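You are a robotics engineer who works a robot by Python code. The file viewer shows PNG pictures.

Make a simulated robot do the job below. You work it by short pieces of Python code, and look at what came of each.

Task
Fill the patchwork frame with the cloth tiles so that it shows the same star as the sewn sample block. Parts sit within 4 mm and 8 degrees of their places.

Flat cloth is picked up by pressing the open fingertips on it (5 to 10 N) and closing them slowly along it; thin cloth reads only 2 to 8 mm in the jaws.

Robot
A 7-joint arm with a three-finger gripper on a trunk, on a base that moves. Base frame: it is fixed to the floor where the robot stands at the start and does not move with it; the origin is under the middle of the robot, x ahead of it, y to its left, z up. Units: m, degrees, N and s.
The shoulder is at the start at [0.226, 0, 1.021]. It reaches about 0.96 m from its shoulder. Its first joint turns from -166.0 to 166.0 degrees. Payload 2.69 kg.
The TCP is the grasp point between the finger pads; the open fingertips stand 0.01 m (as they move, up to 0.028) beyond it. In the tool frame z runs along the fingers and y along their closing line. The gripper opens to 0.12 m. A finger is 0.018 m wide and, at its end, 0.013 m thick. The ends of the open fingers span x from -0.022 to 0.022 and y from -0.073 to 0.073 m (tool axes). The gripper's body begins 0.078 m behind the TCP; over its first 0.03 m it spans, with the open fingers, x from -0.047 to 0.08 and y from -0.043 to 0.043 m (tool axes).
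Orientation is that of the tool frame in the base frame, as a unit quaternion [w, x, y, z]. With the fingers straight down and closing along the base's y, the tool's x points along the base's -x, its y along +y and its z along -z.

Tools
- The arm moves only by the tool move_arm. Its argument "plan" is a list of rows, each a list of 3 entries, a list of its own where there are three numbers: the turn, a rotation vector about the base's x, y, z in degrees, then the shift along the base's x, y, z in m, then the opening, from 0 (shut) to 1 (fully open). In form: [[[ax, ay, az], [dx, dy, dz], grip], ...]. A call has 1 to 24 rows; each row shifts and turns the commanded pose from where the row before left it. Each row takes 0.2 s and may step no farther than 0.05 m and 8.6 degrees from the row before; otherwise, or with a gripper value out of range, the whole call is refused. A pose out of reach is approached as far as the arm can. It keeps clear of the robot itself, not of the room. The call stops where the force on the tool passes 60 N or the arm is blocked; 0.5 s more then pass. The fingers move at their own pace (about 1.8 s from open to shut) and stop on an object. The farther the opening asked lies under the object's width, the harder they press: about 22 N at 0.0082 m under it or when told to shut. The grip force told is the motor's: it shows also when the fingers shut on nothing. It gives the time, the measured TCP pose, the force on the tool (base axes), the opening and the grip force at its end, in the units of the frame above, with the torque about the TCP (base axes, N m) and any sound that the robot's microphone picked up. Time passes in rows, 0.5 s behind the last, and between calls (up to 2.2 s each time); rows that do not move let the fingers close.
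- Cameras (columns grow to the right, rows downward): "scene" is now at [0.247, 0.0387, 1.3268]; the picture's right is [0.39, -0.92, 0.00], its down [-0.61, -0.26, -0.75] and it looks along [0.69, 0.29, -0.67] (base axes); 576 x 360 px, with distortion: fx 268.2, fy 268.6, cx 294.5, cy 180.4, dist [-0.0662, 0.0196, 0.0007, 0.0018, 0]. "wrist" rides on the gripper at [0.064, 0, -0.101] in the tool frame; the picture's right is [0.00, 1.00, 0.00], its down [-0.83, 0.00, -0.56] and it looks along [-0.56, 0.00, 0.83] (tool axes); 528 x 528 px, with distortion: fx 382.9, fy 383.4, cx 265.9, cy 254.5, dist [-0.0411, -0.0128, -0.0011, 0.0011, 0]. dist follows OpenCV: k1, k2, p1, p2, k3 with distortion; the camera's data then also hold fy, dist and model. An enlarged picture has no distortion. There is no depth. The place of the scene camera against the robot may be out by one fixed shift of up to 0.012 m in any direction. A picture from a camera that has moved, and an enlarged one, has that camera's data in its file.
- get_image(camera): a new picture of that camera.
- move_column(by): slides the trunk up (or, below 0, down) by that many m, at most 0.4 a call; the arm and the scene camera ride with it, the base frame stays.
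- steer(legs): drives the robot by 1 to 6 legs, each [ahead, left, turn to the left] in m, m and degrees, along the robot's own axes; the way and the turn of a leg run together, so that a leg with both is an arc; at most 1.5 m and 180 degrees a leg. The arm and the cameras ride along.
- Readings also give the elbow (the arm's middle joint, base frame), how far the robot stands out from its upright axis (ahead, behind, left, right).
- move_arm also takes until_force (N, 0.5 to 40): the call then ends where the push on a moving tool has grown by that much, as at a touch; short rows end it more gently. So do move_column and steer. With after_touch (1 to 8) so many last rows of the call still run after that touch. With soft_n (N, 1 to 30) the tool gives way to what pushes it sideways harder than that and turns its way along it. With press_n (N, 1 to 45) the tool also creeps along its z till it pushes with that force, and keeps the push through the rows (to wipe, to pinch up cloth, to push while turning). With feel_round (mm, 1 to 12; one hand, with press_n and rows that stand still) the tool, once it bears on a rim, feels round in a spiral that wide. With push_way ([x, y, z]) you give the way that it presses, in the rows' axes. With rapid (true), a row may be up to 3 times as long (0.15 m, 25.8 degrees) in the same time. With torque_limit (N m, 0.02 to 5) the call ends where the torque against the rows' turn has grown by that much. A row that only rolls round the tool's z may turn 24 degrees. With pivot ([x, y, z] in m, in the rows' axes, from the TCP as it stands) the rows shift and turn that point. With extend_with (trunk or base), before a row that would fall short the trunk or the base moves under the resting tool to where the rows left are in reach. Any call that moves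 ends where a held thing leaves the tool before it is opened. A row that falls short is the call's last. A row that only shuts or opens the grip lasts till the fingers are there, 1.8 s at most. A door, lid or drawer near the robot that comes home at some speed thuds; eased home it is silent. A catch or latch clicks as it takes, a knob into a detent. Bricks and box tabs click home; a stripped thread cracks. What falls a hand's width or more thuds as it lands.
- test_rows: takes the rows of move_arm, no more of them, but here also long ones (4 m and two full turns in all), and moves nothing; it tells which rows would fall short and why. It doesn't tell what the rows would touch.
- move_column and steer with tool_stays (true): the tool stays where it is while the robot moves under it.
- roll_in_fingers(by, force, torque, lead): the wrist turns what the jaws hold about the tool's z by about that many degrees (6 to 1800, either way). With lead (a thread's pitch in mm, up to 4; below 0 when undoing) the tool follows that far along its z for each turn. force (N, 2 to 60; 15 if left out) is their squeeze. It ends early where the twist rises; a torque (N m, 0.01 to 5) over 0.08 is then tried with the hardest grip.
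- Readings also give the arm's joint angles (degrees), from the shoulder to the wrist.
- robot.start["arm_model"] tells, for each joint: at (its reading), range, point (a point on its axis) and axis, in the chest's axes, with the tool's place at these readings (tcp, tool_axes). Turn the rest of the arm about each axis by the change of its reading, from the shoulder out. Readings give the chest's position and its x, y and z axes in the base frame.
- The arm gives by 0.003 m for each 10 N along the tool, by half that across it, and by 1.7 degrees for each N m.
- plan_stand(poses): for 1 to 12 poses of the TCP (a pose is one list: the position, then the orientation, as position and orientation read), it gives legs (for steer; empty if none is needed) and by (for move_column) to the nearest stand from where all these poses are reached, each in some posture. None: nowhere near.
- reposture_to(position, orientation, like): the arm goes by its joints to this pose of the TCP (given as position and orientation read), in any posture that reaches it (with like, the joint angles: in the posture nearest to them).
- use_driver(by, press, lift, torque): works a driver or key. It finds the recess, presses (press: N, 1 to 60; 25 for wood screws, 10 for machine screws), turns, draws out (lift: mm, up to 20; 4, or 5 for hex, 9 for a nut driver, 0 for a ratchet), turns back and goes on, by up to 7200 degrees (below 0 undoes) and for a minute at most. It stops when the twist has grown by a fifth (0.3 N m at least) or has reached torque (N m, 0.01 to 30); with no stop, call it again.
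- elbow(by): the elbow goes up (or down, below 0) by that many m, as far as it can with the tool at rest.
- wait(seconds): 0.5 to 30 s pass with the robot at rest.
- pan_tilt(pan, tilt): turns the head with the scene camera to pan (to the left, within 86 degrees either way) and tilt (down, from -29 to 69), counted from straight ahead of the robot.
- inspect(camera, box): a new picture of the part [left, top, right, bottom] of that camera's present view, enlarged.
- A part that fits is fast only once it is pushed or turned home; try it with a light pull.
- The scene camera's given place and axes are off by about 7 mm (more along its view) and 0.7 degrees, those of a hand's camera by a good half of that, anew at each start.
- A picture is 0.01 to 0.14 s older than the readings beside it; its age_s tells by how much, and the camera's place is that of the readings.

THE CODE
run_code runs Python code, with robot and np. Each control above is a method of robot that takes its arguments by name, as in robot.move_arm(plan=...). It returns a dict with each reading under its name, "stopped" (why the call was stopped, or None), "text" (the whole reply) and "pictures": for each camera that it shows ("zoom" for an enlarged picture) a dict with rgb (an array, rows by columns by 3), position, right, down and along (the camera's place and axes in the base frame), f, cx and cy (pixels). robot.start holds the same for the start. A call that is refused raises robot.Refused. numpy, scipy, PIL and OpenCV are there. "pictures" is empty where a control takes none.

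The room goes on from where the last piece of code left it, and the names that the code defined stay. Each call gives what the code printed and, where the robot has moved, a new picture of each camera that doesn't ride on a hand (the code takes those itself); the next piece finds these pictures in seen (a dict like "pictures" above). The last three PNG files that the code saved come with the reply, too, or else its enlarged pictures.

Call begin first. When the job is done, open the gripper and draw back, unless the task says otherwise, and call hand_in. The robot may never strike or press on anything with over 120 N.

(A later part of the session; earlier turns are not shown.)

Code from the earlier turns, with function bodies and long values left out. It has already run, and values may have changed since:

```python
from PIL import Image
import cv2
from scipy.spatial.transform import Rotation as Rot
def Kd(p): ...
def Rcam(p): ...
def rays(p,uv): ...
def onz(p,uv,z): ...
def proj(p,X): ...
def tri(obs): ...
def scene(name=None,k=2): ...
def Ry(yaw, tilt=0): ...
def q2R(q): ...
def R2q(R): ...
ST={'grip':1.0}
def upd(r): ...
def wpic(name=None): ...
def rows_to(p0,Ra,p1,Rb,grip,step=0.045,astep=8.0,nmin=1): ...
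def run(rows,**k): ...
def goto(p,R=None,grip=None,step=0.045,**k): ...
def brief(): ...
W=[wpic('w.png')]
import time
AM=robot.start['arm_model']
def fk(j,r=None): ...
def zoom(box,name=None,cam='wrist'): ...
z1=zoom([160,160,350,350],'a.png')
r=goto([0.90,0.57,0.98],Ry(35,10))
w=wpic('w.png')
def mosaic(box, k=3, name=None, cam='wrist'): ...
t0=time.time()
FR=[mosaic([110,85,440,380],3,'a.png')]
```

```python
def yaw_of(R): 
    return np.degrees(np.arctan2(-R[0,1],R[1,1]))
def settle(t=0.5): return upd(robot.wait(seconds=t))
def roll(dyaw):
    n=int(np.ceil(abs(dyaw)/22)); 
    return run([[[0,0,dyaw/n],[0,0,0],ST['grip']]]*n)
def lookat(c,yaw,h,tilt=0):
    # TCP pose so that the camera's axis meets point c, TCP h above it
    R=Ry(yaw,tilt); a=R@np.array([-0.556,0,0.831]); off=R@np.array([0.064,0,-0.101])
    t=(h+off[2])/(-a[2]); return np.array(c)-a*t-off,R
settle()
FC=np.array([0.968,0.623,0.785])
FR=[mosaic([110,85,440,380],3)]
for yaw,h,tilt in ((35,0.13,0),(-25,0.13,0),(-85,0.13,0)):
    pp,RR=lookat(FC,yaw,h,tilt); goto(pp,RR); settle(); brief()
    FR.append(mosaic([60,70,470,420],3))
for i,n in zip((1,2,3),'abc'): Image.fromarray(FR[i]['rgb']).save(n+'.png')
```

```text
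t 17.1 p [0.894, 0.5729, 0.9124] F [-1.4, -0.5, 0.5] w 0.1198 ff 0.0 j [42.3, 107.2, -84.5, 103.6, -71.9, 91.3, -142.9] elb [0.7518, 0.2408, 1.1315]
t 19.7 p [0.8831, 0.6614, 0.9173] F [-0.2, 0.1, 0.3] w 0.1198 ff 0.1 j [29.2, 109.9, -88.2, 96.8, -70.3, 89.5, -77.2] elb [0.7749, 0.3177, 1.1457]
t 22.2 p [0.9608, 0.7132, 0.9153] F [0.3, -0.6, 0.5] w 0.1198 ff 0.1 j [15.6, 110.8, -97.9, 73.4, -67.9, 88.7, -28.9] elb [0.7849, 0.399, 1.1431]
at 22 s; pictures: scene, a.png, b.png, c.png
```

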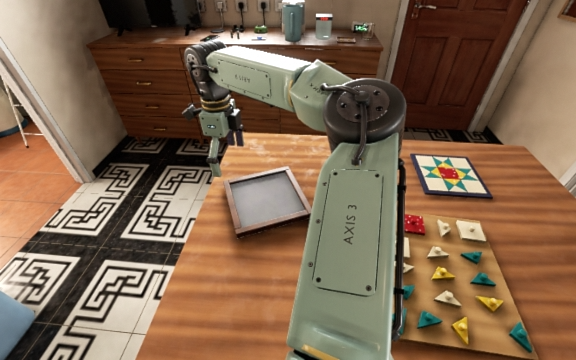

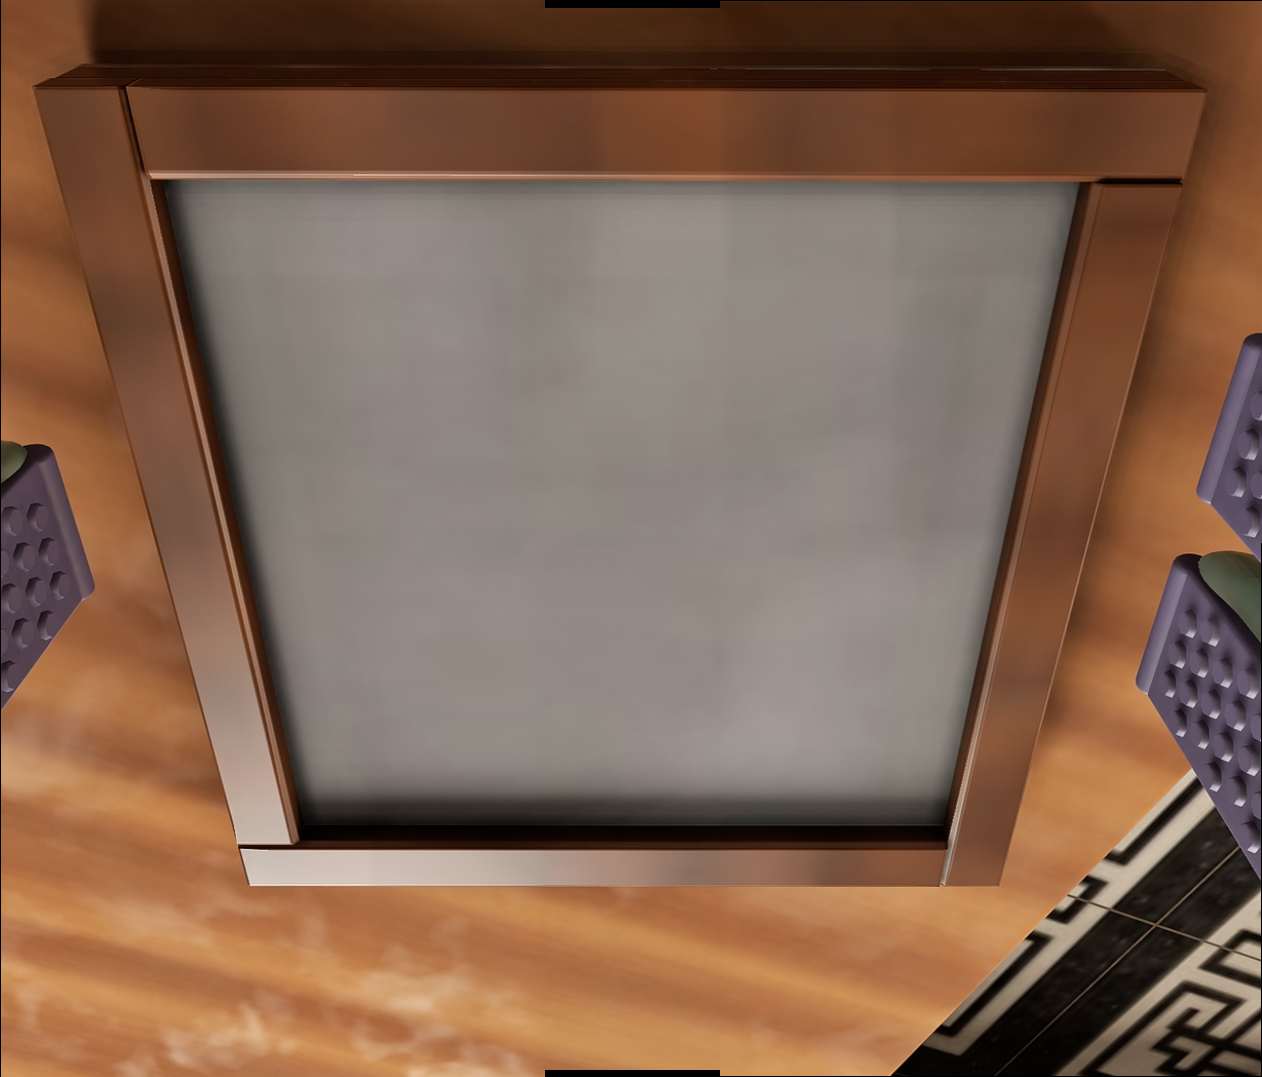

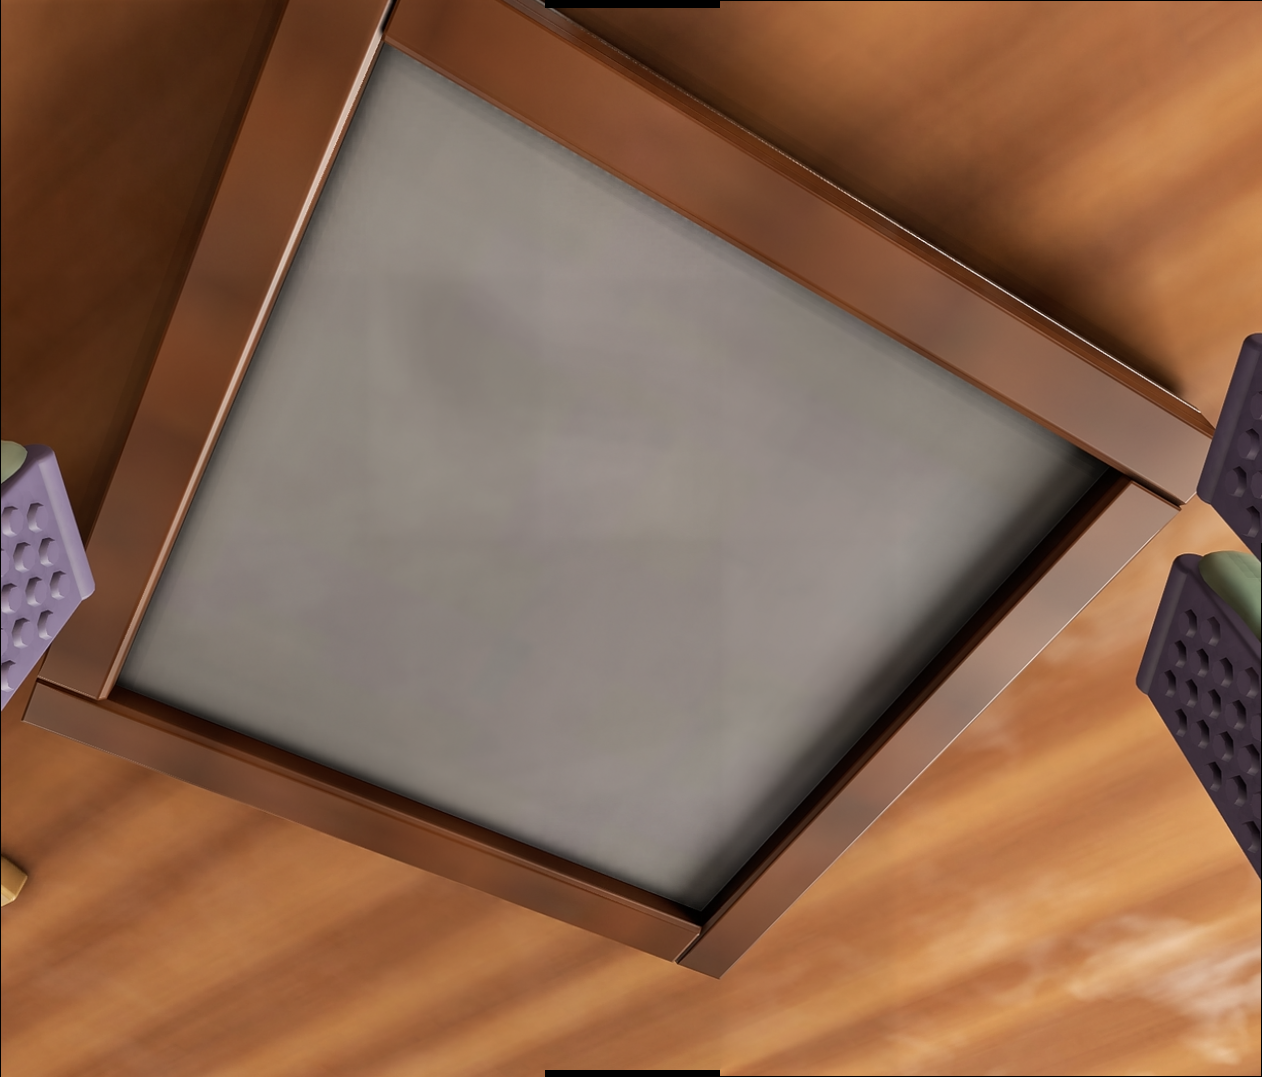

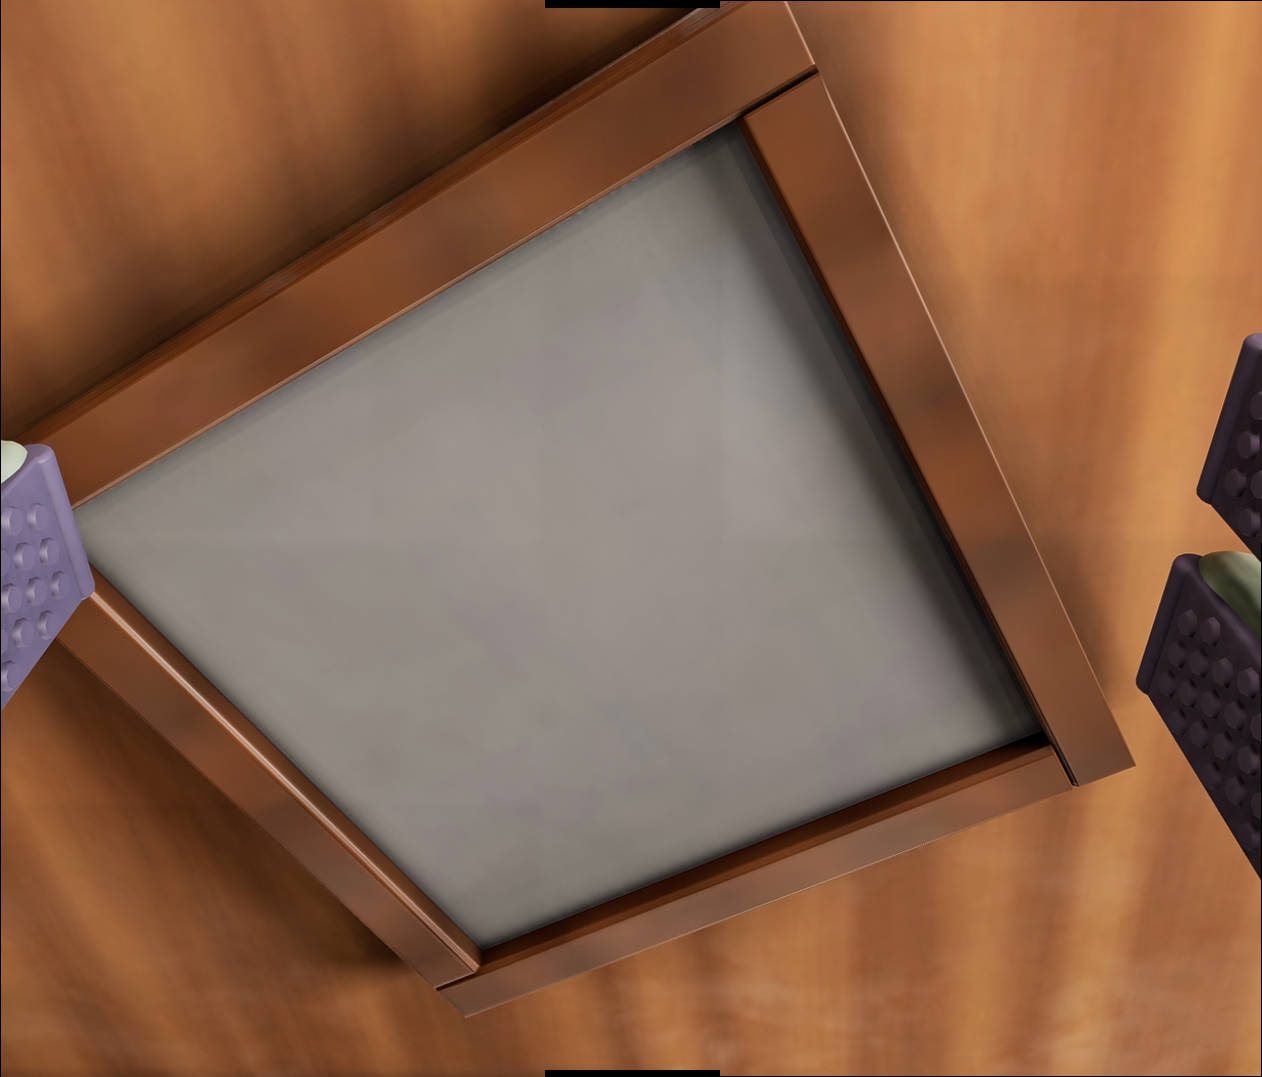

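```python
BC=np.array([0.86,0.22,0.785])
BD=[]
goto(ST['p']+[0,0,0.04])
pp,RR=lookat([1.18,0.10,0.78],-25,0.17,-8); goto(pp,RR); settle(); brief()
SM=mosaic([90,100,440,400],3,'a.png')
for yaw,h,tilt in ((-15,0.17,10),(-85,0.17,0),(-175,0.17,0),(-265,0.17,0)):
    pp,RR=lookat(BC,yaw,h,tilt); goto(pp,RR); settle(); brief()
    BD.append(mosaic([10,10,518,500],3))
for i,n in zip((0,2),'bc'): Image.fromarray(BD[i]['rgb']).save(n+'.png')
```

```text
t 26.8 p [1.0413, 0.1647, 0.9506] F [-0.1, 0.6, -0.2] w 0.1198 ff 0.1 j [67.3, 104.6, -84.8, 70.4, -83.0, 93.3, -141.0] elb [0.6622, 0.1241, 1.1138]
t 29.0 p [0.7834, 0.2383, 0.9553] F [-0.3, 0.3, -0.1] w 0.1198 ff 0.1 j [94.2, 104.9, -73.5, 114.9, -61.8, 104.5, -129.1] elb [0.5122, 0.0563, 1.1266]
t 31.7 p [0.8512, 0.34, 0.9541] F [0.2, -0.5, 0.1] w 0.1198 ff 0.0 j [80.4, 111.1, -76.5, 115.3, -65.0, 92.4, -47.3] elb [0.586, 0.0946, 1.1617]
t 35.0 p [0.9765, 0.2312, 0.9562] F [-0.8, 0.1, -0.5] w 0.1198 ff 0.0 j [71.1, 111.6, -88.5, 83.3, -68.5, 94.0, 17.8] elb [0.6351, 0.1207, 1.1525]
t 38.3 p [0.8688, 0.1028, 0.9556] F [0.2, -1.0, -0.1] w 0.1198 ff 0.1 j [94.3, 110.3, -83.7, 93.8, -69.5, 94.5, 96.4] elb [0.5115, 0.065, 1.1478]
at 38 s; pictures: scene, a.png, b.png, c.png
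```

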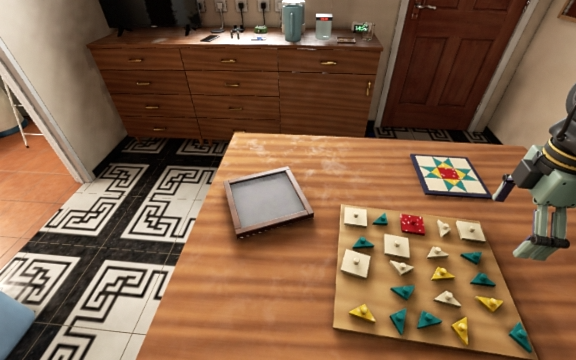

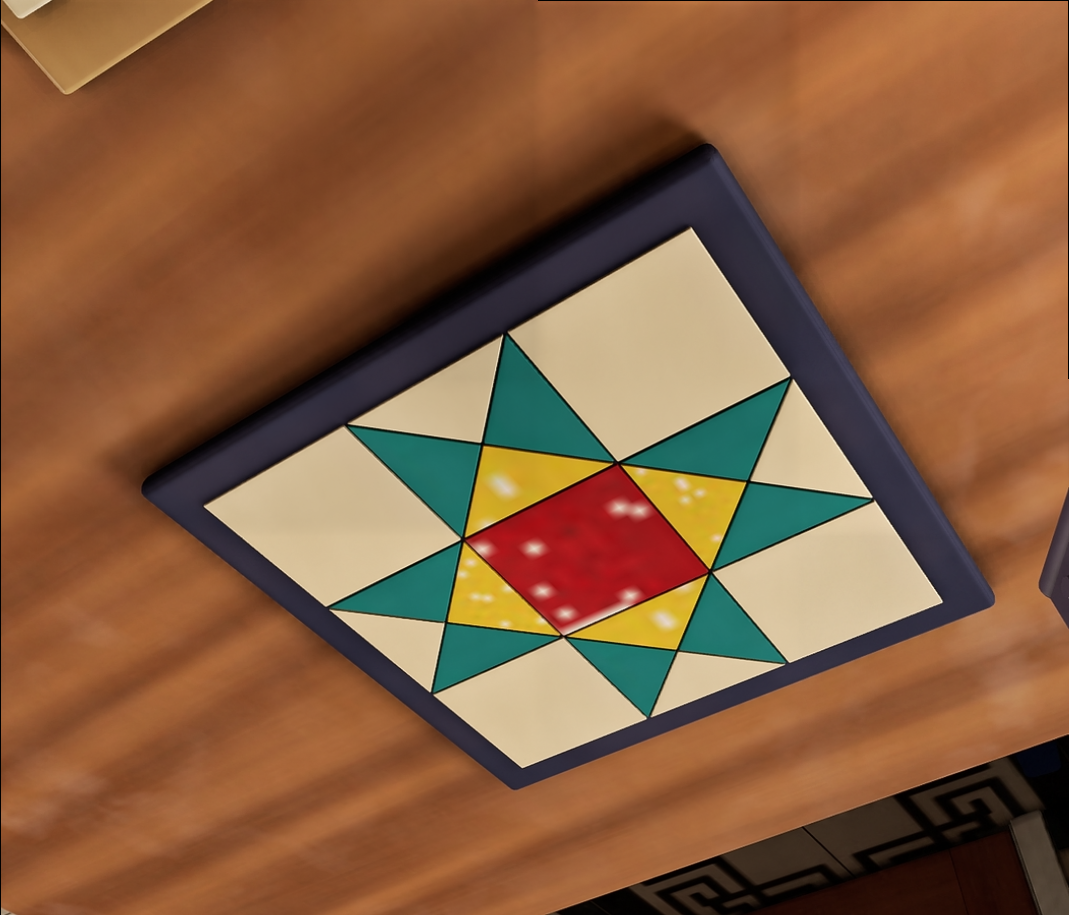

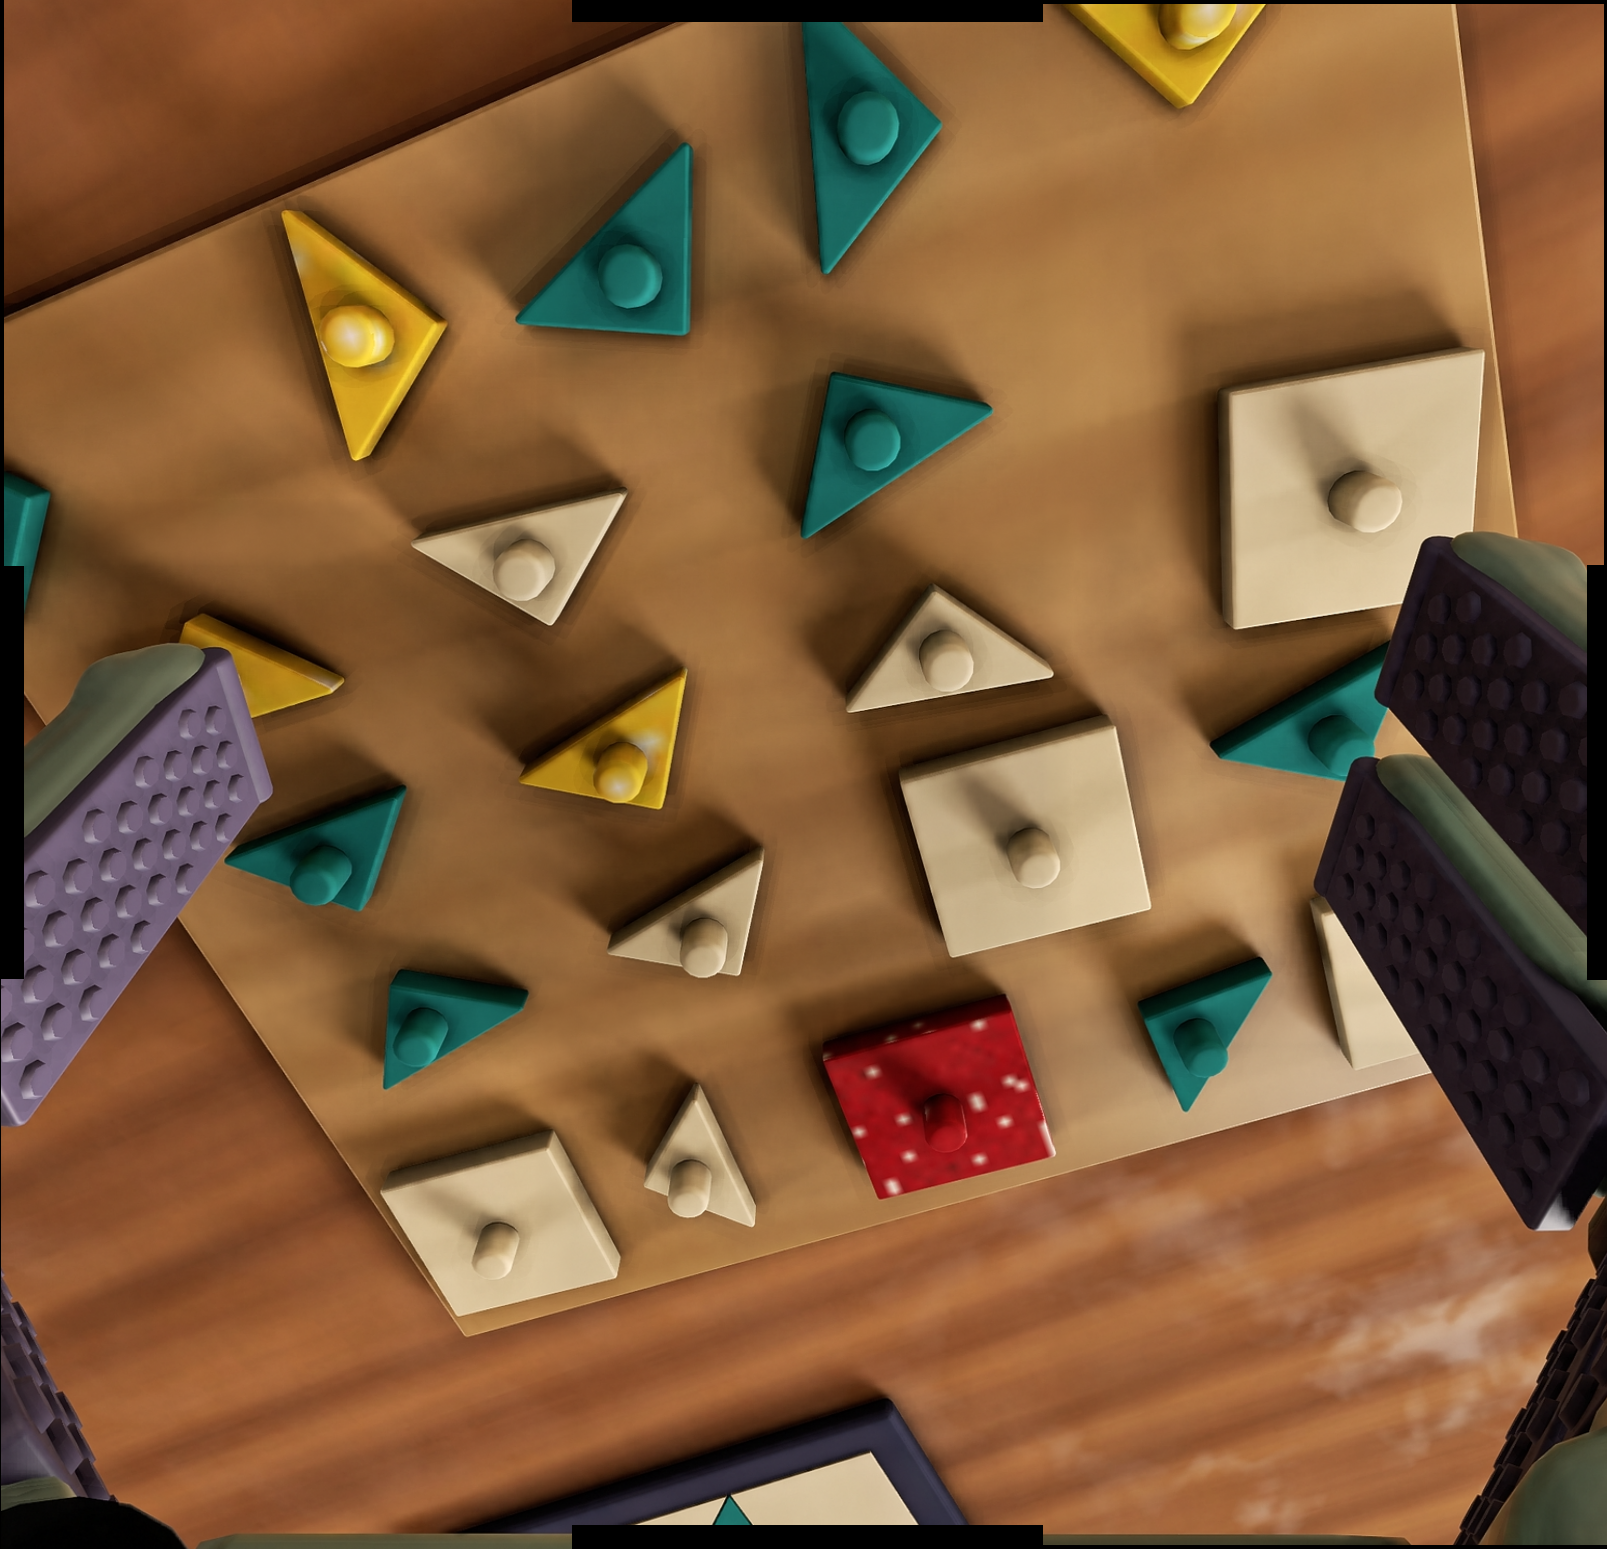

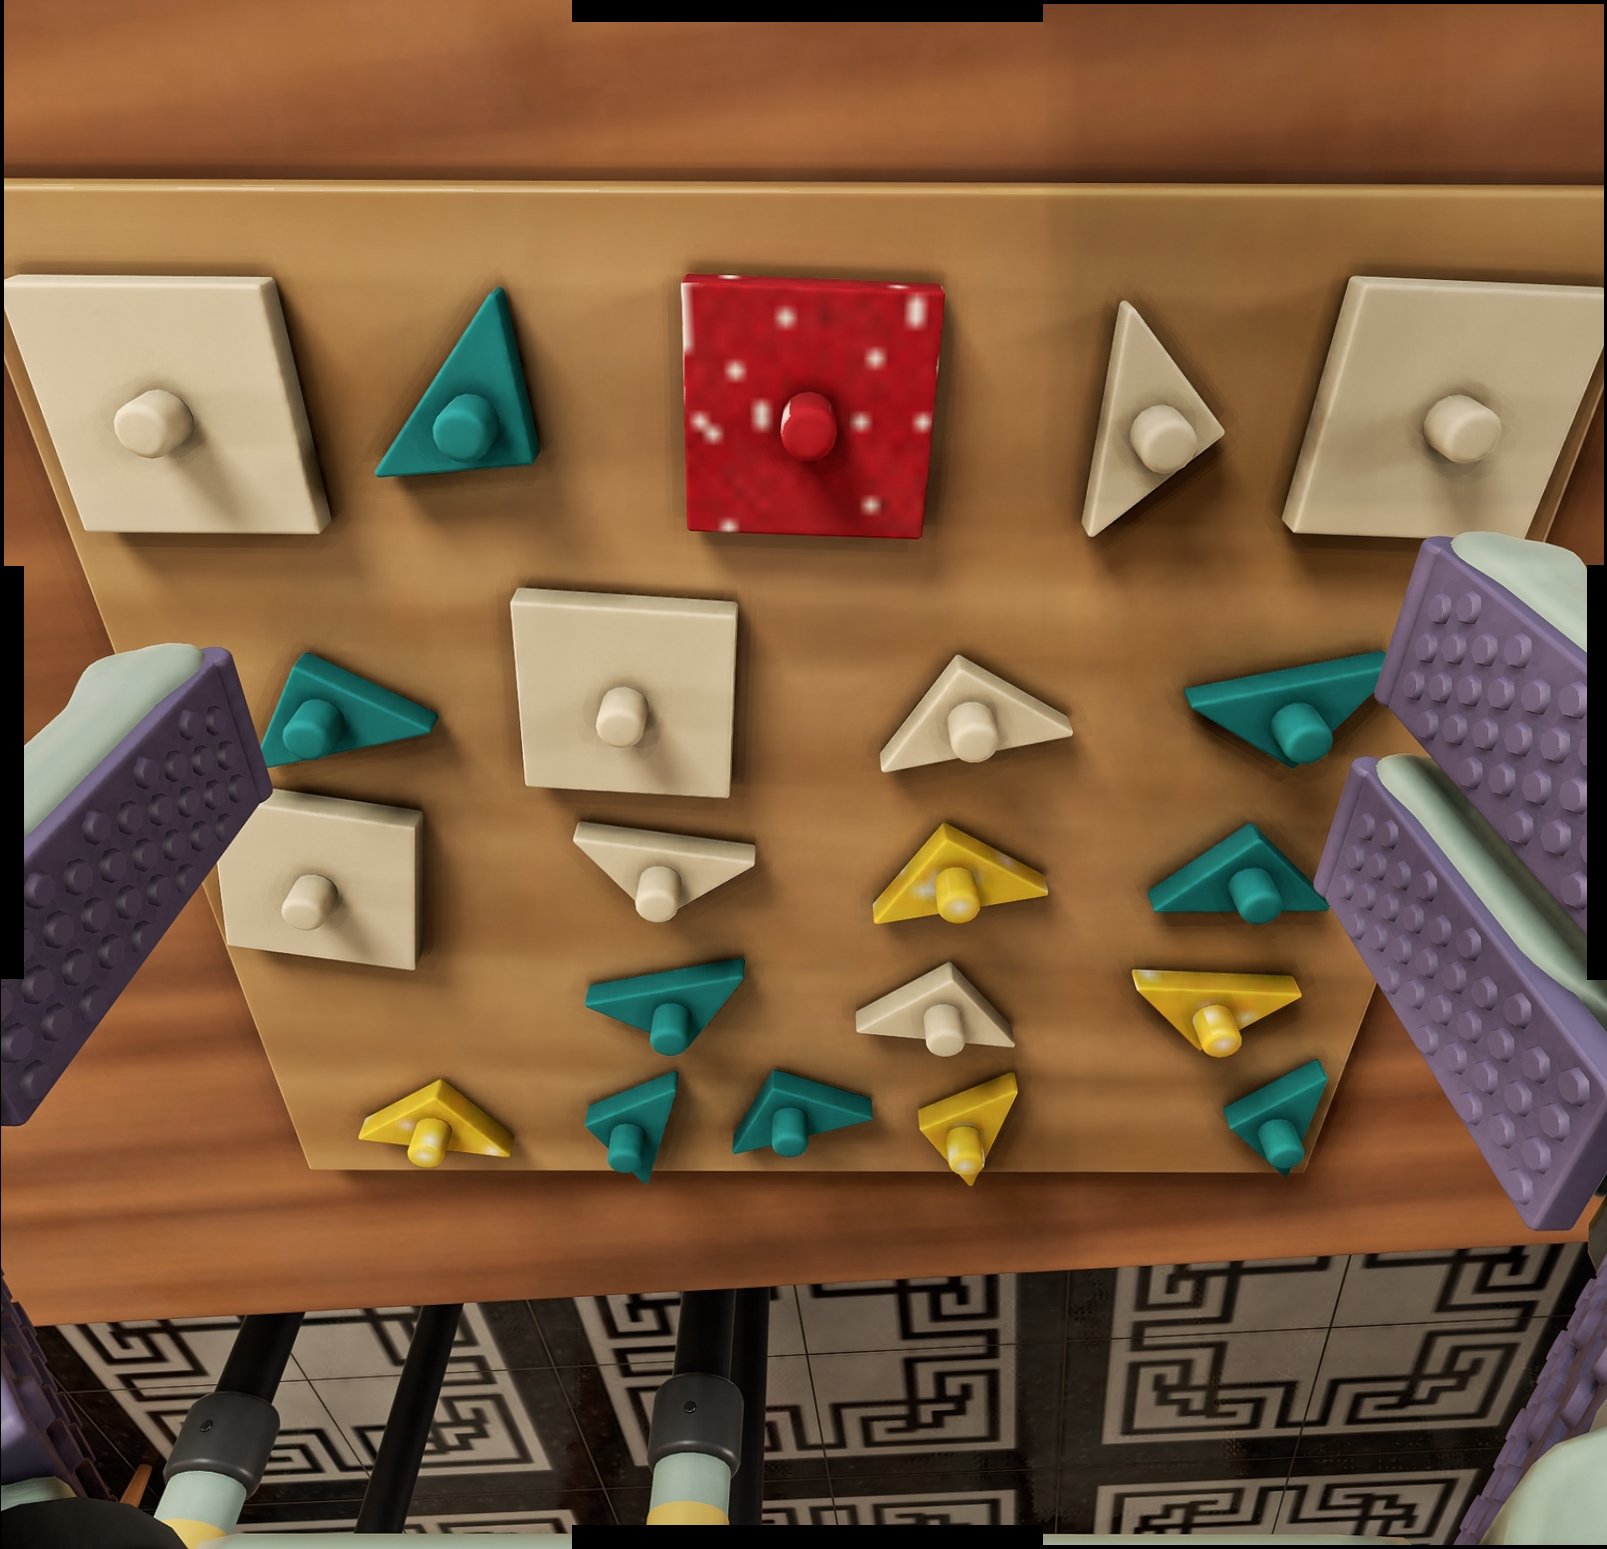

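```python
from scipy.optimize import least_squares
from scipy.ndimage import map_coordinates, gaussian_filter1d
raw=[('teal',[(80,82),(44,47),(51,116)]),('yellow',[(207,77),(180,36),(170,104)]),('teal',[(267,104),(228,86),(286,59)]),('teal',[(348,78),(327,37),(307,103)]),('yellow',[(404,98),(384,57),(444,71)]),
('yellow',[(105,129),(78,161),(137,163)]),('cream',[(203,166),(175,131),(236,138)]),('teal',[(302,128),(279,167),(336,151)]),('cream',[(393,170),(452,181),(433,240),(378,230)]),
('teal',[(116,228),(83,200),(141,198)]),('yellow',[(212,227),(177,207),(233,192)]),('cream',[(307,194),(273,217),(329,227)]),('teal',[(118,252),(99,285),(151,270)]),('cream',[(215,283),(182,264),(235,251)]),
('cream',[(279,242),(339,245),(332,300),(276,297)]),('teal',[(393,282),(361,262),(416,249)]),('cream',[(84,316),(139,317),(143,366),(90,366)]),('cream',[(164,341),(189,315),(190,362)]),('red',[(229,316),(285,316),(283,366),(229,365)]),
('teal',[(320,328),(357,327),(322,362)]),('cream',[(374,315),(429,316),(420,364),(370,364)])]
print(tri([(BD[0],(878,1197)),(BD[2],(941,293))]), tri([(BD[0],(1054,1155)),(BD[2],(683,284))]), tri([(BD[0],(873,1072)),(BD[2],(871,505))]), tri([(BD[0],(979,1159)),(BD[2],(786,317))]))
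TL=[]
for c,v in raw:
    P=onz(W[0],v,0.786)[:,:2]; ctr=P.mean(0)
    if len(v)==3:
        h=P[2]-P[1]; n=np.array([-h[1],h[0]]); n*=np.sign(n@(P[0]-ctr)); th=np.degrees(np.arctan2(n[1],n[0])); sz=np.linalg.norm(h)
    else:
        h=(P[1]-P[0])+(P[2]-P[3]); th=np.degrees(np.arctan2(h[1],h[0]))%90; sz=np.linalg.norm(h)/2
    TL.append(dict(col=c,sq=len(v)==4,x=np.array([ctr[0],ctr[1],th]))); print(len(TL)-1,c,len(v),ctr,round(th,1),round(sz,4))
def ortho(pic,c,z,half,ppm=4000,ang=0):
    n=int(2*half*ppm); g=(np.arange(n)-n/2+0.5)/ppm
    U,V=np.meshgrid(g,g); a=np.radians(ang)
    # up in picture = +x(ang), left=+y
    lx,ly=-V,-U
    X=np.stack([c[0]+lx*np.cos(a)-ly*np.sin(a),c[1]+lx*np.sin(a)+ly*np.cos(a),np.full_like(U,z)],-1).reshape(-1,3)
    uv=pproj(pic,X).reshape(n,n,2).astype(np.float32)
    return cv2.remap(pic['rgb'],uv[...,0],uv[...,1],cv2.INTER_LINEAR)
def pproj(p,X):
    if 'dist' in p: return proj(p,X)
    c=(np.array(X,float).reshape(-1,3)-p['position'])@Rcam(p)
    return c[:,:2]/c[:,2:]*p['f']+[p['cx'],p['cy']]
ims=[ortho(b,BC,0.786,0.21,1400) for b in BD]
Image.fromarray(np.vstack([np.hstack(ims[:2]),np.hstack(ims[2:])])).save('a.png')
```

```text
(array([0.9948, 0.203 , 0.8021]), [0.0008, 0.0008]) (array([0.9915, 0.2569, 0.8029]), [0.0005, 0.0005]) (array([0.948 , 0.2123, 0.8034]), [0.0004, 0.0004]) (array([0.9871, 0.2351, 0.8032]), [0.0005, 0.0005])
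0 teal 3 [0.744  0.0399] 93.0 0.0551
1 yellow 3 [0.7286 0.1484] 82.7 0.0538
2 teal 3 [0.7312 0.2113] 28.5 0.0528
3 teal 3 [0.7181 0.2664] 79.1 0.0532
4 yellow 3 [0.7127 0.3371] -5.5 0.0531
5 yellow 3 [0.7983 0.0803] -177.2 0.0534
6 cream 3 [0.7858 0.1671] -1.3 0.0534
7 teal 3 [0.781  0.2559] -159.3 0.0522
8 cream 4 [0.8224 0.3628] 85.2 0.0558
9 teal 3 [0.85   0.0847] 6.8 0.0544
10 yellow 3 [0.8424 0.1719] 19.9 0.0539
11 cream 3 [0.8382 0.2606] 174.8 0.0536
12 teal 3 [0.9094 0.0917] -158.3 0.056
13 cream 3 [0.8985 0.1776] 19.5 0.0534
14 cream 4 [0.896  0.2711] 1.9 0.0569
15 teal 3 [0.8814 0.3515] 19.3 0.054
16 cream 4 [0.9924 0.0799] 5.1 0.0574
17 cream 3 [0.983  0.1503] -87.6 0.056
18 red 4 [0.9779 0.2289] 4.4 0.0574
19 teal 3 [0.9685 0.3081] -123.9 0.0541
20 cream 4 [0.9643 0.3771] 3.9 0.056
at 38 s; pictures: a.png
```

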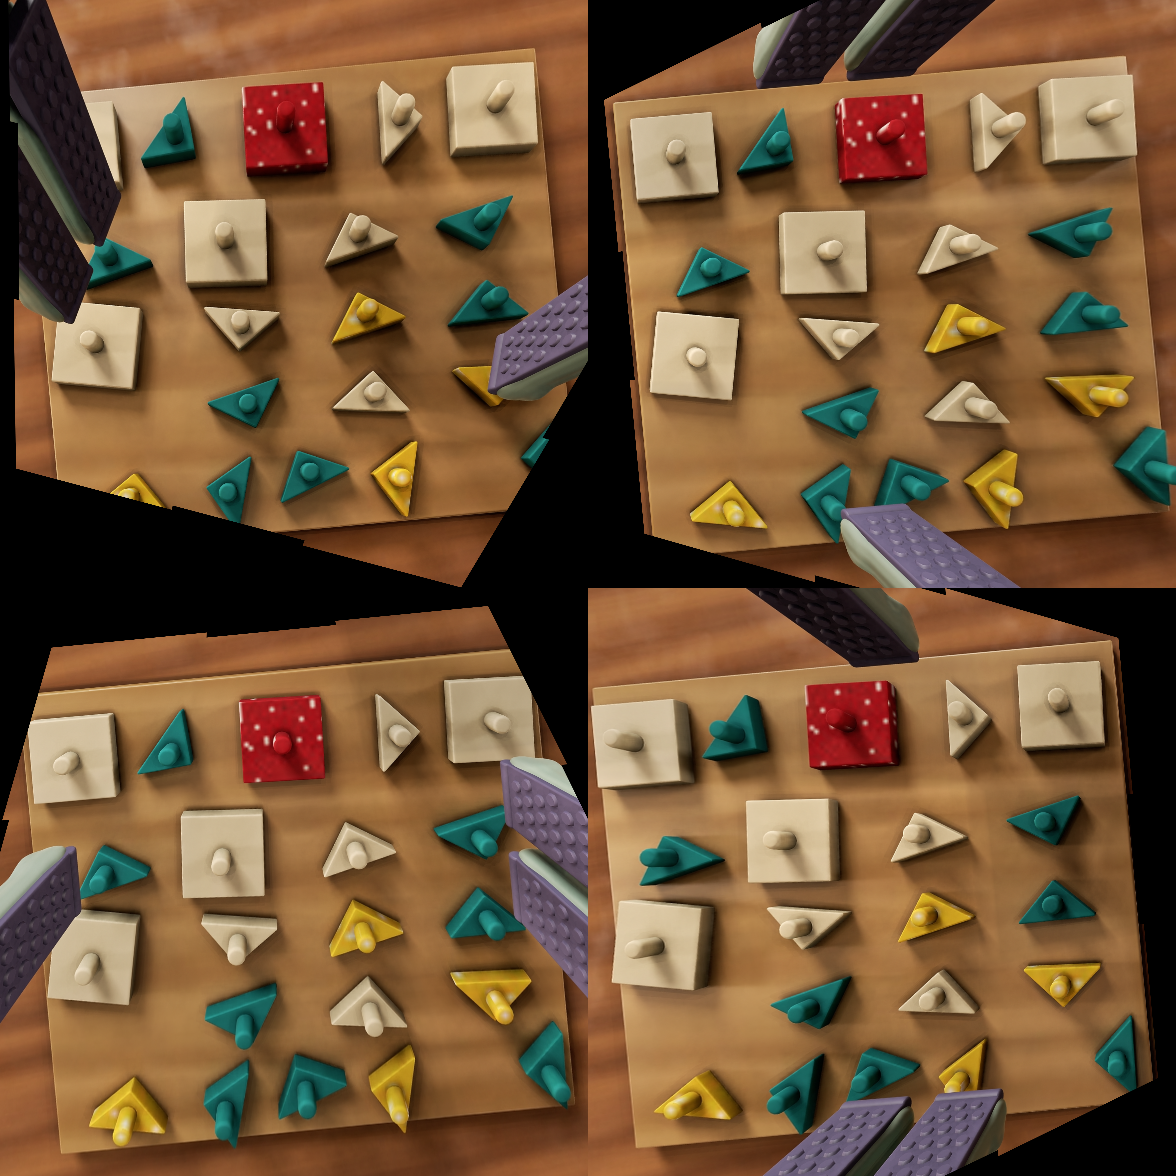

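```python
G=dict(S=0.054,H=0.053,T=0.008,zt=0.802,rb=0.001)
CAL=np.zeros(6)
def cal(p,c=None,e=None):
    c=CAL if c is None else c
    Rc=Rcam(p); U,_,Vt=np.linalg.svd(Rc); Rc=U@Vt
    pos=np.array(p['position'])+Rc@c[:3]; Rn=Rc@Rot.from_rotvec(c[3:6]).as_matrix()
    if e is not None:
        pos=pos+e[:3]; Rn=Rot.from_rotvec(e[3:6]).as_matrix()@Rn
    o=dict(p); o.update(position=pos,right=Rn[:,0],down=Rn[:,1],along=Rn[:,2]); return o
def prays(p,uv):
    if 'dist' in p: return rays(p,uv)
    uv=np.array(uv,float).reshape(-1,2)
    return np.c_[(uv-[p['cx'],p['cy']])/p['f'],np.ones(len(uv))]@Rcam(p).T
def lpoly(sq,inset=0,g=None):
    g=g or G
    if sq:
        s=g['S']/2-inset; return np.array([[s,-s],[s,s],[-s,s],[-s,-s]])
    H=g['H']; P=np.array([[H/3,0],[-H/6,H/2],[-H/6,-H/2]])
    rin=H/2*(np.sqrt(2)-1); ic=np.array([-H/6+rin,0])
    return ic+(P-ic)*(rin-inset)/rin
def rot2(th):
    a=np.radians(th); return np.array([[np.cos(a),-np.sin(a)],[np.sin(a),np.cos(a)]])
def wpoly(sq,x,inset=0,g=None): return lpoly(sq,inset,g)@rot2(x[2]).T+x[:2]
def lab(p):
    if 'lab' not in p:
        p['lab']=cv2.cvtColor(cv2.GaussianBlur(p['rgb'],(0,0),0.7).astype(np.float32)/255,cv2.COLOR_RGB2Lab)
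    return p['lab']
def find_edge(L,uv,n,rng,wl=0.6):
    s=np.arange(-rng-4,rng+4.01,0.5)
    P=uv[:,None,:]+s[None,:,None]*n[:,None,:]
    tt=np.c_[-n[:,1],n[:,0]]
    prof=0
    for o in (-2,0,2):
        Q=P+o*tt[:,None,:]
        prof=prof+np.stack([map_coordinates(L[...,k],[Q[...,1],Q[...,0]],order=1,mode='nearest') for k in range(3)],-1)/3
    d=gaussian_filter1d(prof,1.5,axis=1,order=1)*[wl,1,1]
    m=np.linalg.norm(d,axis=2)*2
    mm=m*np.exp(-0.5*(s/(rng*1.2))**2); mm[:,:8]=0; mm[:,-8:]=0
    i=mm.argmax(1); k=np.arange(len(i)); i=i.clip(8,len(s)-9)
    a,b,c=m[k,i-1],m[k,i],m[k,i+1]; off=s[i]+0.5*np.clip(0.5*(a-c)/np.minimum(a-2*b+c,-1e-6),-1,1)
    ok=(P[:,[0,-1],0].min(1)>2)&(P[:,[0,-1],1].min(1)>2)&(P[:,[0,-1],0].max(1)<L.shape[1]-3)&(P[:,[0,-1],1].max(1)<L.shape[0]-3)
    return uv+off[:,None]*n,b*ok,prof[k,i-7],prof[k,i+7]
def sil_lines(cp,sq,x,zt,g=None):
    # per edge: core line (A,B), outward normal, top?(silhouette is top edge)
    g=g or G; rb=g['rb']; P=wpoly(sq,x,rb,g); out=[]
    for i in range(len(P)):
        a,b=P[i],P[(i+1)%len(P)]; t=(b-a)/np.linalg.norm(b-a); n=np.array([t[1],-t[0]])
        top=(cp['position'][:2]-a)@n<rb
        z=zt-rb if top else zt-g['T']+rb
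        out.append((np.r_[a,z],np.r_[b,z],np.r_[n,0],top))
    return out
def ray_line(cp,uv,A,B,n):
    d=prays(cp,uv); t=(B-A)/np.linalg.norm(B-A); m=np.cross(d,t); m/=np.linalg.norm(m,axis=1)[:,None]
    m*=np.sign(m@n)[:,None]
    return m@(cp['position']-A)
def line_samples(cp,A,B,n,rb,ts):
    X=A+(B-A)*ts[:,None]; t=(B-A)/np.linalg.norm(B-A)
    m=np.cross(X-cp['position'],t); m/=np.linalg.norm(m,axis=1)[:,None]; m*=np.sign(m@n)[:,None]
    X=X+m*rb; uv=pproj(cp,X); tt=pproj(cp,X+t*1e-3)-uv; tt/=np.linalg.norm(tt,axis=1)[:,None]
    nn=np.c_[-tt[:,1],tt[:,0]]; nn*=np.sign(((pproj(cp,X+m*1e-3)-uv)*nn).sum(1))[:,None]
    return X,uv,nn
def is_wood(c): return (c[:,1]>3)&(c[:,1]<26)&(c[:,2]>12)&(c[:,2]<50)
def is_col(c,col):
    if col=='teal': return c[:,1]<-8
    if col=='red': return c[:,1]>25
    if col=='yellow': return (c[:,2]>40)&(c[:,1]<22)
    return (c[:,2]>8)&(c[:,2]<32)&(abs(c[:,1])<10)
for t,(c,v) in zip(TL,raw): t['x'][:2]=onz(W[0],v,0.802)[:,:2].mean(0)
for b in BD: lab(b)
E=np.zeros((len(BD),6))
def measure(rng):
    M=[]
    for k,b in enumerate(BD):
        cp=cal(b,CAL,E[k])
        for i,t in enumerate(TL):
            for e,(A,B,n,top) in enumerate(sil_lines(cp,t['sq'],t['x'],G['zt'])):
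                X,uv,nn=line_samples(cp,A,B,n,G['rb'],np.linspace(0.1,0.9,9))
                q,s,ci,co=find_edge(b['lab'],uv,nn,rng)
                ok=(s>2)&is_col(ci,t['col'])&is_wood(co)
                if ok.sum()>=3: M.append((k,i,e,top,q[ok]))
    return M
def unpack(v):
    g=dict(G); g.update(S=v[6],H=v[7],T=v[8],zt=v[9],rb=v[10]); return v[:6],g,v[11:11+6*len(BD)].reshape(-1,6),v[11+6*len(BD):].reshape(-1,3)
def res(v,M,split=False):
    c,g,e,xs=unpack(v); cps=[cal(b,c,e[k]) for k,b in enumerate(BD)]; out=[]; cache={}
    for k,i,ed,top,q in M:
        if (k,i) not in cache: cache[k,i]=sil_lines(cps[k],TL[i]['sq'],xs[i],g['zt'],g)
        A,B,n,tp=cache[k,i][ed]
        out.append((ray_line(cps[k],q,A,B,n)-g['rb'])/0.0002*(1 if top else 0.5))
    if split: return out
    return np.concatenate(out+[c[:3]/0.004*3,c[3:]/0.007*3,(e[:,:3]/0.0004*3).ravel(),(e[:,3:]/0.001*3).ravel(),[(g['rb']-0.001)/0.0003]])
t0=time.time()
for rng in (22,14,7,4):
    M=measure(rng)
    v0=np.r_[CAL,G['S'],G['H'],G['T'],G['zt'],G['rb'],E.ravel(),np.array([t['x'] for t in TL]).ravel()]
    sc=np.r_[[1e-3]*(11+E.size),[1e-3,1e-3,1]*len(TL)]
    s=least_squares(res,v0,args=(M,),loss='soft_l1',f_scale=2,x_scale=sc,max_nfev=5)
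    CAL,g,E,xs=unpack(s.x); G.update(g)
    for t,x in zip(TL,xs): t['x']=x.copy()
    print(rng,len(M),'med',np.median(abs(s.fun))*0.2,CAL*1000,{k:round(v*1000,2) for k,v in G.items()},time.time()-t0)
print(E*1000)
```

```text
22 243 med 0.36224796939094644 [ 0.4626 -0.3467  0.4729  0.1673  0.2354 -0.0574] {'S': np.float64(53.91), 'H': np.float64(53.4), 'T': np.float64(8.55), 'zt': np.float64(802.74), 'rb': np.float64(0.01)} 7.8368988037109375
14 242 med 0.1996323697498112 [ 0.3831 -0.5219  0.279   0.1542  0.3324 -0.0519] {'S': np.float64(54.46), 'H': np.float64(53.15), 'T': np.float64(8.41), 'zt': np.float64(802.6), 'rb': np.float64(0.38)} 13.503061532974243
7 236 med 0.05925127471952303 [-0.6356  4.0778 10.6603 -0.1015  3.7472 -2.172 ] {'S': np.float64(51.84), 'H': np.float64(51.07), 'T': np.float64(9.24), 'zt': np.float64(810.75), 'rb': np.float64(1.55)} 29.64232063293457
4 231 med 0.040972993422393945 [-0.184  -7.1091 20.2644  0.0043  2.8552 -0.5643] {'S': np.float64(53.45), 'H': np.float64(52.64), 'T': np.float64(9.06), 'zt': np.float64(789.03), 'rb': np.float64(1.22)} 38.67032718658447
[[-0.2518  0.1087  0.3507  0.65   -0.3392  0.2745]
 [-0.7462  0.3539  0.3298 -0.4368 -0.3544  0.251 ]
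 [-0.5135  0.6669 -0.306   0.4747  0.1305 -1.2618]
 [-0.2194 -0.6473 -2.1178 -1.1934 -0.3813  0.061 ]]
at 38 s; pictures: none, as the robot has not moved
```

```python
ZT=np.array([0,-0.556,0.831])  # tool z in camera axes
def core(sq,x,ed,top,zt,g):
    rb=g['rb']; P=wpoly(sq,x,rb,g); a,b=P[ed],P[(ed+1)%len(P)]; t=(b-a)/np.linalg.norm(b-a)
    z=zt-rb if top else zt-g['T']+rb
    return np.r_[a,z],np.r_[b,z],np.array([t[1],-t[0],0])
def res(v,M,split=False):
    c,g,e,xs=unpack(v); cps=[cal(b,c,e[k]) for k,b in enumerate(BD)]; out=[]
    for k,i,ed,top,q in M:
        A,B,n=core(TL[i]['sq'],xs[i],ed,top,g['zt'],g)
        out.append((ray_line(cps[k],q,A,B,n)-g['rb'])/0.0002*(1 if top else 0.5))
    if split: return out
    return np.concatenate(out+[c[:3]/0.004,[c[:3]@ZT/0.0001],c[3:]/0.007,(e[:,:3]/0.0004).ravel(),(e[:,3:]/0.001).ravel(),[(g['rb']-0.001)/0.0003]])
def gn(f,v,h,nprior,it=4,c=1.5):
    for _ in range(it):
        r=f(v); J=np.stack([(f(v+np.eye(len(v))[i]*h[i])-r) for i in range(len(v))],1)
        d=np.zeros(len(v))
        for __ in range(8):
            rr=r+J@d; w=1/np.sqrt(1+(rr/c)**2)
            if nprior: w[-nprior:]=1
            d=np.linalg.lstsq(J*w[:,None],-r*w,rcond=None)[0]
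        v=v+d*h
    return v,f(v)
G['zt']+=CAL[:3]@ZT; CAL[:3]-=ZT*(CAL[:3]@ZT)
for rng in (8,5,4):
    M=measure(rng)
    v0=np.r_[CAL,G['S'],G['H'],G['T'],G['zt'],G['rb'],E.ravel(),np.array([t['x'] for t in TL]).ravel()]
    sc=np.r_[[1e-6]*(11+E.size),[1e-6,1e-6,1e-3]*len(TL)]
    v,f=gn(lambda v:res(v,M),v0,sc,8+E.size,it=2)
    CAL,g,E,xs=unpack(v); G.update(g)
    for t,x in zip(TL,xs): t['x']=x.copy()
    print(rng,len(M),'med',np.median(abs(f))*0.2,CAL*1000,{k:round(float(v*1000),2) for k,v in G.items()})
print(E*1000)
def draw_tiles(pic,items,e=None,scale=1):
    cp=cal(pic,CAL,e); im=cv2.resize(pic['rgb'],None,fx=scale,fy=scale) if scale!=1 else pic['rgb'].copy()
    for sq,x,zt in items:
        P=wpoly(sq,x); uv=(pproj(cp,np.c_[P,np.full(len(P),zt)])+0.5)*scale-0.5
        cv2.polylines(im,[np.round(uv*16).astype(np.int32)],True,(255,0,255),1,cv2.LINE_AA,4)
        c=(pproj(cp,[np.r_[x[:2],zt]])[0]+0.5)*scale-0.5; cv2.circle(im,tuple(np.round(c).astype(int)),2,(255,0,255),-1)
    return im
im=draw_tiles(BD[2],[(t['sq'],t['x'],G['zt']) for t in TL],E[2])
Image.fromarray(im[250:1220,560:1400]).save('a.png')
```

```text
8 212 med 0.035655276678799384 [0.0012 1.868  1.2583 0.5421 1.5498 1.1456] {'S': 54.22, 'H': 53.38, 'T': 9.24, 'zt': 807.05, 'rb': 1.32}
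5 232 med 0.032396980312588884 [-0.6308  0.2291  0.1609  0.2918  3.5564 -1.5681] {'S': 54.82, 'H': 53.95, 'T': 9.24, 'zt': 804.31, 'rb': 1.25}
4 230 med 0.03165123903386426 [-0.6297 -0.4568 -0.2996  0.2923  3.5512 -1.5369] {'S': 55.1, 'H': 54.21, 'T': 9.27, 'zt': 803.08, 'rb': 1.25}
[[-0.3524  0.2963  0.564   0.8184 -0.008   0.4379]
 [ 0.477  -0.3598  0.775  -0.8259 -0.265   0.4777]
 [-0.4219  0.3307  0.2722  0.222   0.2192 -1.0053]
 [ 0.2973 -0.2672 -1.6112 -0.7892 -0.6777  0.0284]]
at 38 s; pictures: a.png
```

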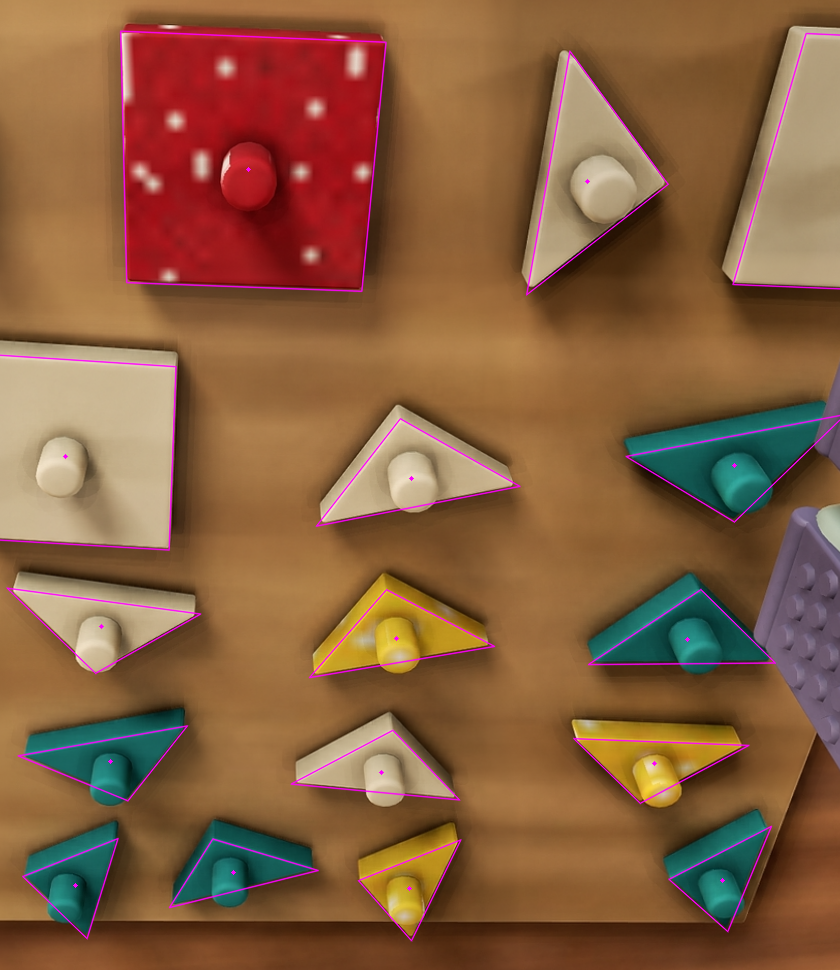

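```python
for c,yaw,h,tilt in (([0.80,0.12],-265,0.09,0),([0.92,0.33],-265,0.09,0),([0.86,0.25],-205,0.24,0),([0.90,0.14],-130,0.09,0),([0.80,0.30],-130,0.09,0),([0.86,0.22],-60,0.12,20),([0.95,0.30],-30,0.09,0)):
    pp,RR=lookat(c+[0.803],yaw,h,tilt); goto(pp,RR); settle(); brief()
    BD.append(mosaic([90,10,430,500],3)); lab(BD[-1])
E=np.vstack([E,np.zeros((7,6))])
```

```text
t 39.8 p [0.8062, 0.0553, 0.8931] F [-0.3, 0.7, 0.3] w 0.1198 ff 0.1 j [105.5, 105.6, -86.9, 101.9, -74.3, 89.9, 91.7] elb [0.443, 0.0464, 1.1202]
t 41.9 p [0.9271, 0.2654, 0.8929] F [-0.5, 0.6, 0.7] w 0.1198 ff 0.1 j [77.4, 108.1, -89.2, 101.3, -71.9, 87.2, 118.5] elb [0.6072, 0.0943, 1.1363]
t 44.4 p [1.0063, 0.1821, 1.0411] F [1.1, -0.5, -0.4] w 0.1198 ff 0.1 j [64.5, 112.2, -82.1, 62.0, -73.2, 106.9, 36.5] elb [0.6667, 0.1482, 1.1617]
t 47.2 p [0.9435, 0.1899, 0.8949] F [-0.5, 0.5, 0.2] w 0.1198 ff 0.0 j [79.2, 97.0, -81.2, 92.4, -82.6, 98.0, -25.4] elb [0.6033, 0.0775, 1.0715]
t 49.2 p [0.8401, 0.3509, 0.8916] F [0.1, -0.3, -0.2] w 0.1198 ff 0.1 j [78.4, 99.0, -78.1, 121.5, -76.1, 95.3, 4.4] elb [0.6043, 0.0803, 1.0873]
t 52.0 p [0.8438, 0.2463, 0.9237] F [0.6, 0.4, -0.2] w 0.1198 ff 0.1 j [88.2, 98.3, -78.4, 102.3, -59.4, 100.3, -90.9] elb [0.5488, 0.0566, 1.083]
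t 54.0 p [0.8946, 0.3294, 0.8942] F [-0.1, 0.5, 0.4] w 0.1198 ff 0.0 j [74.8, 100.4, -80.9, 110.3, -76.8, 94.8, -103.4] elb [0.6284, 0.0923, 1.0938]
at 54 s; pictures: scene, 199_zoom.png, 200_zoom.png, 201_zoom.png
```

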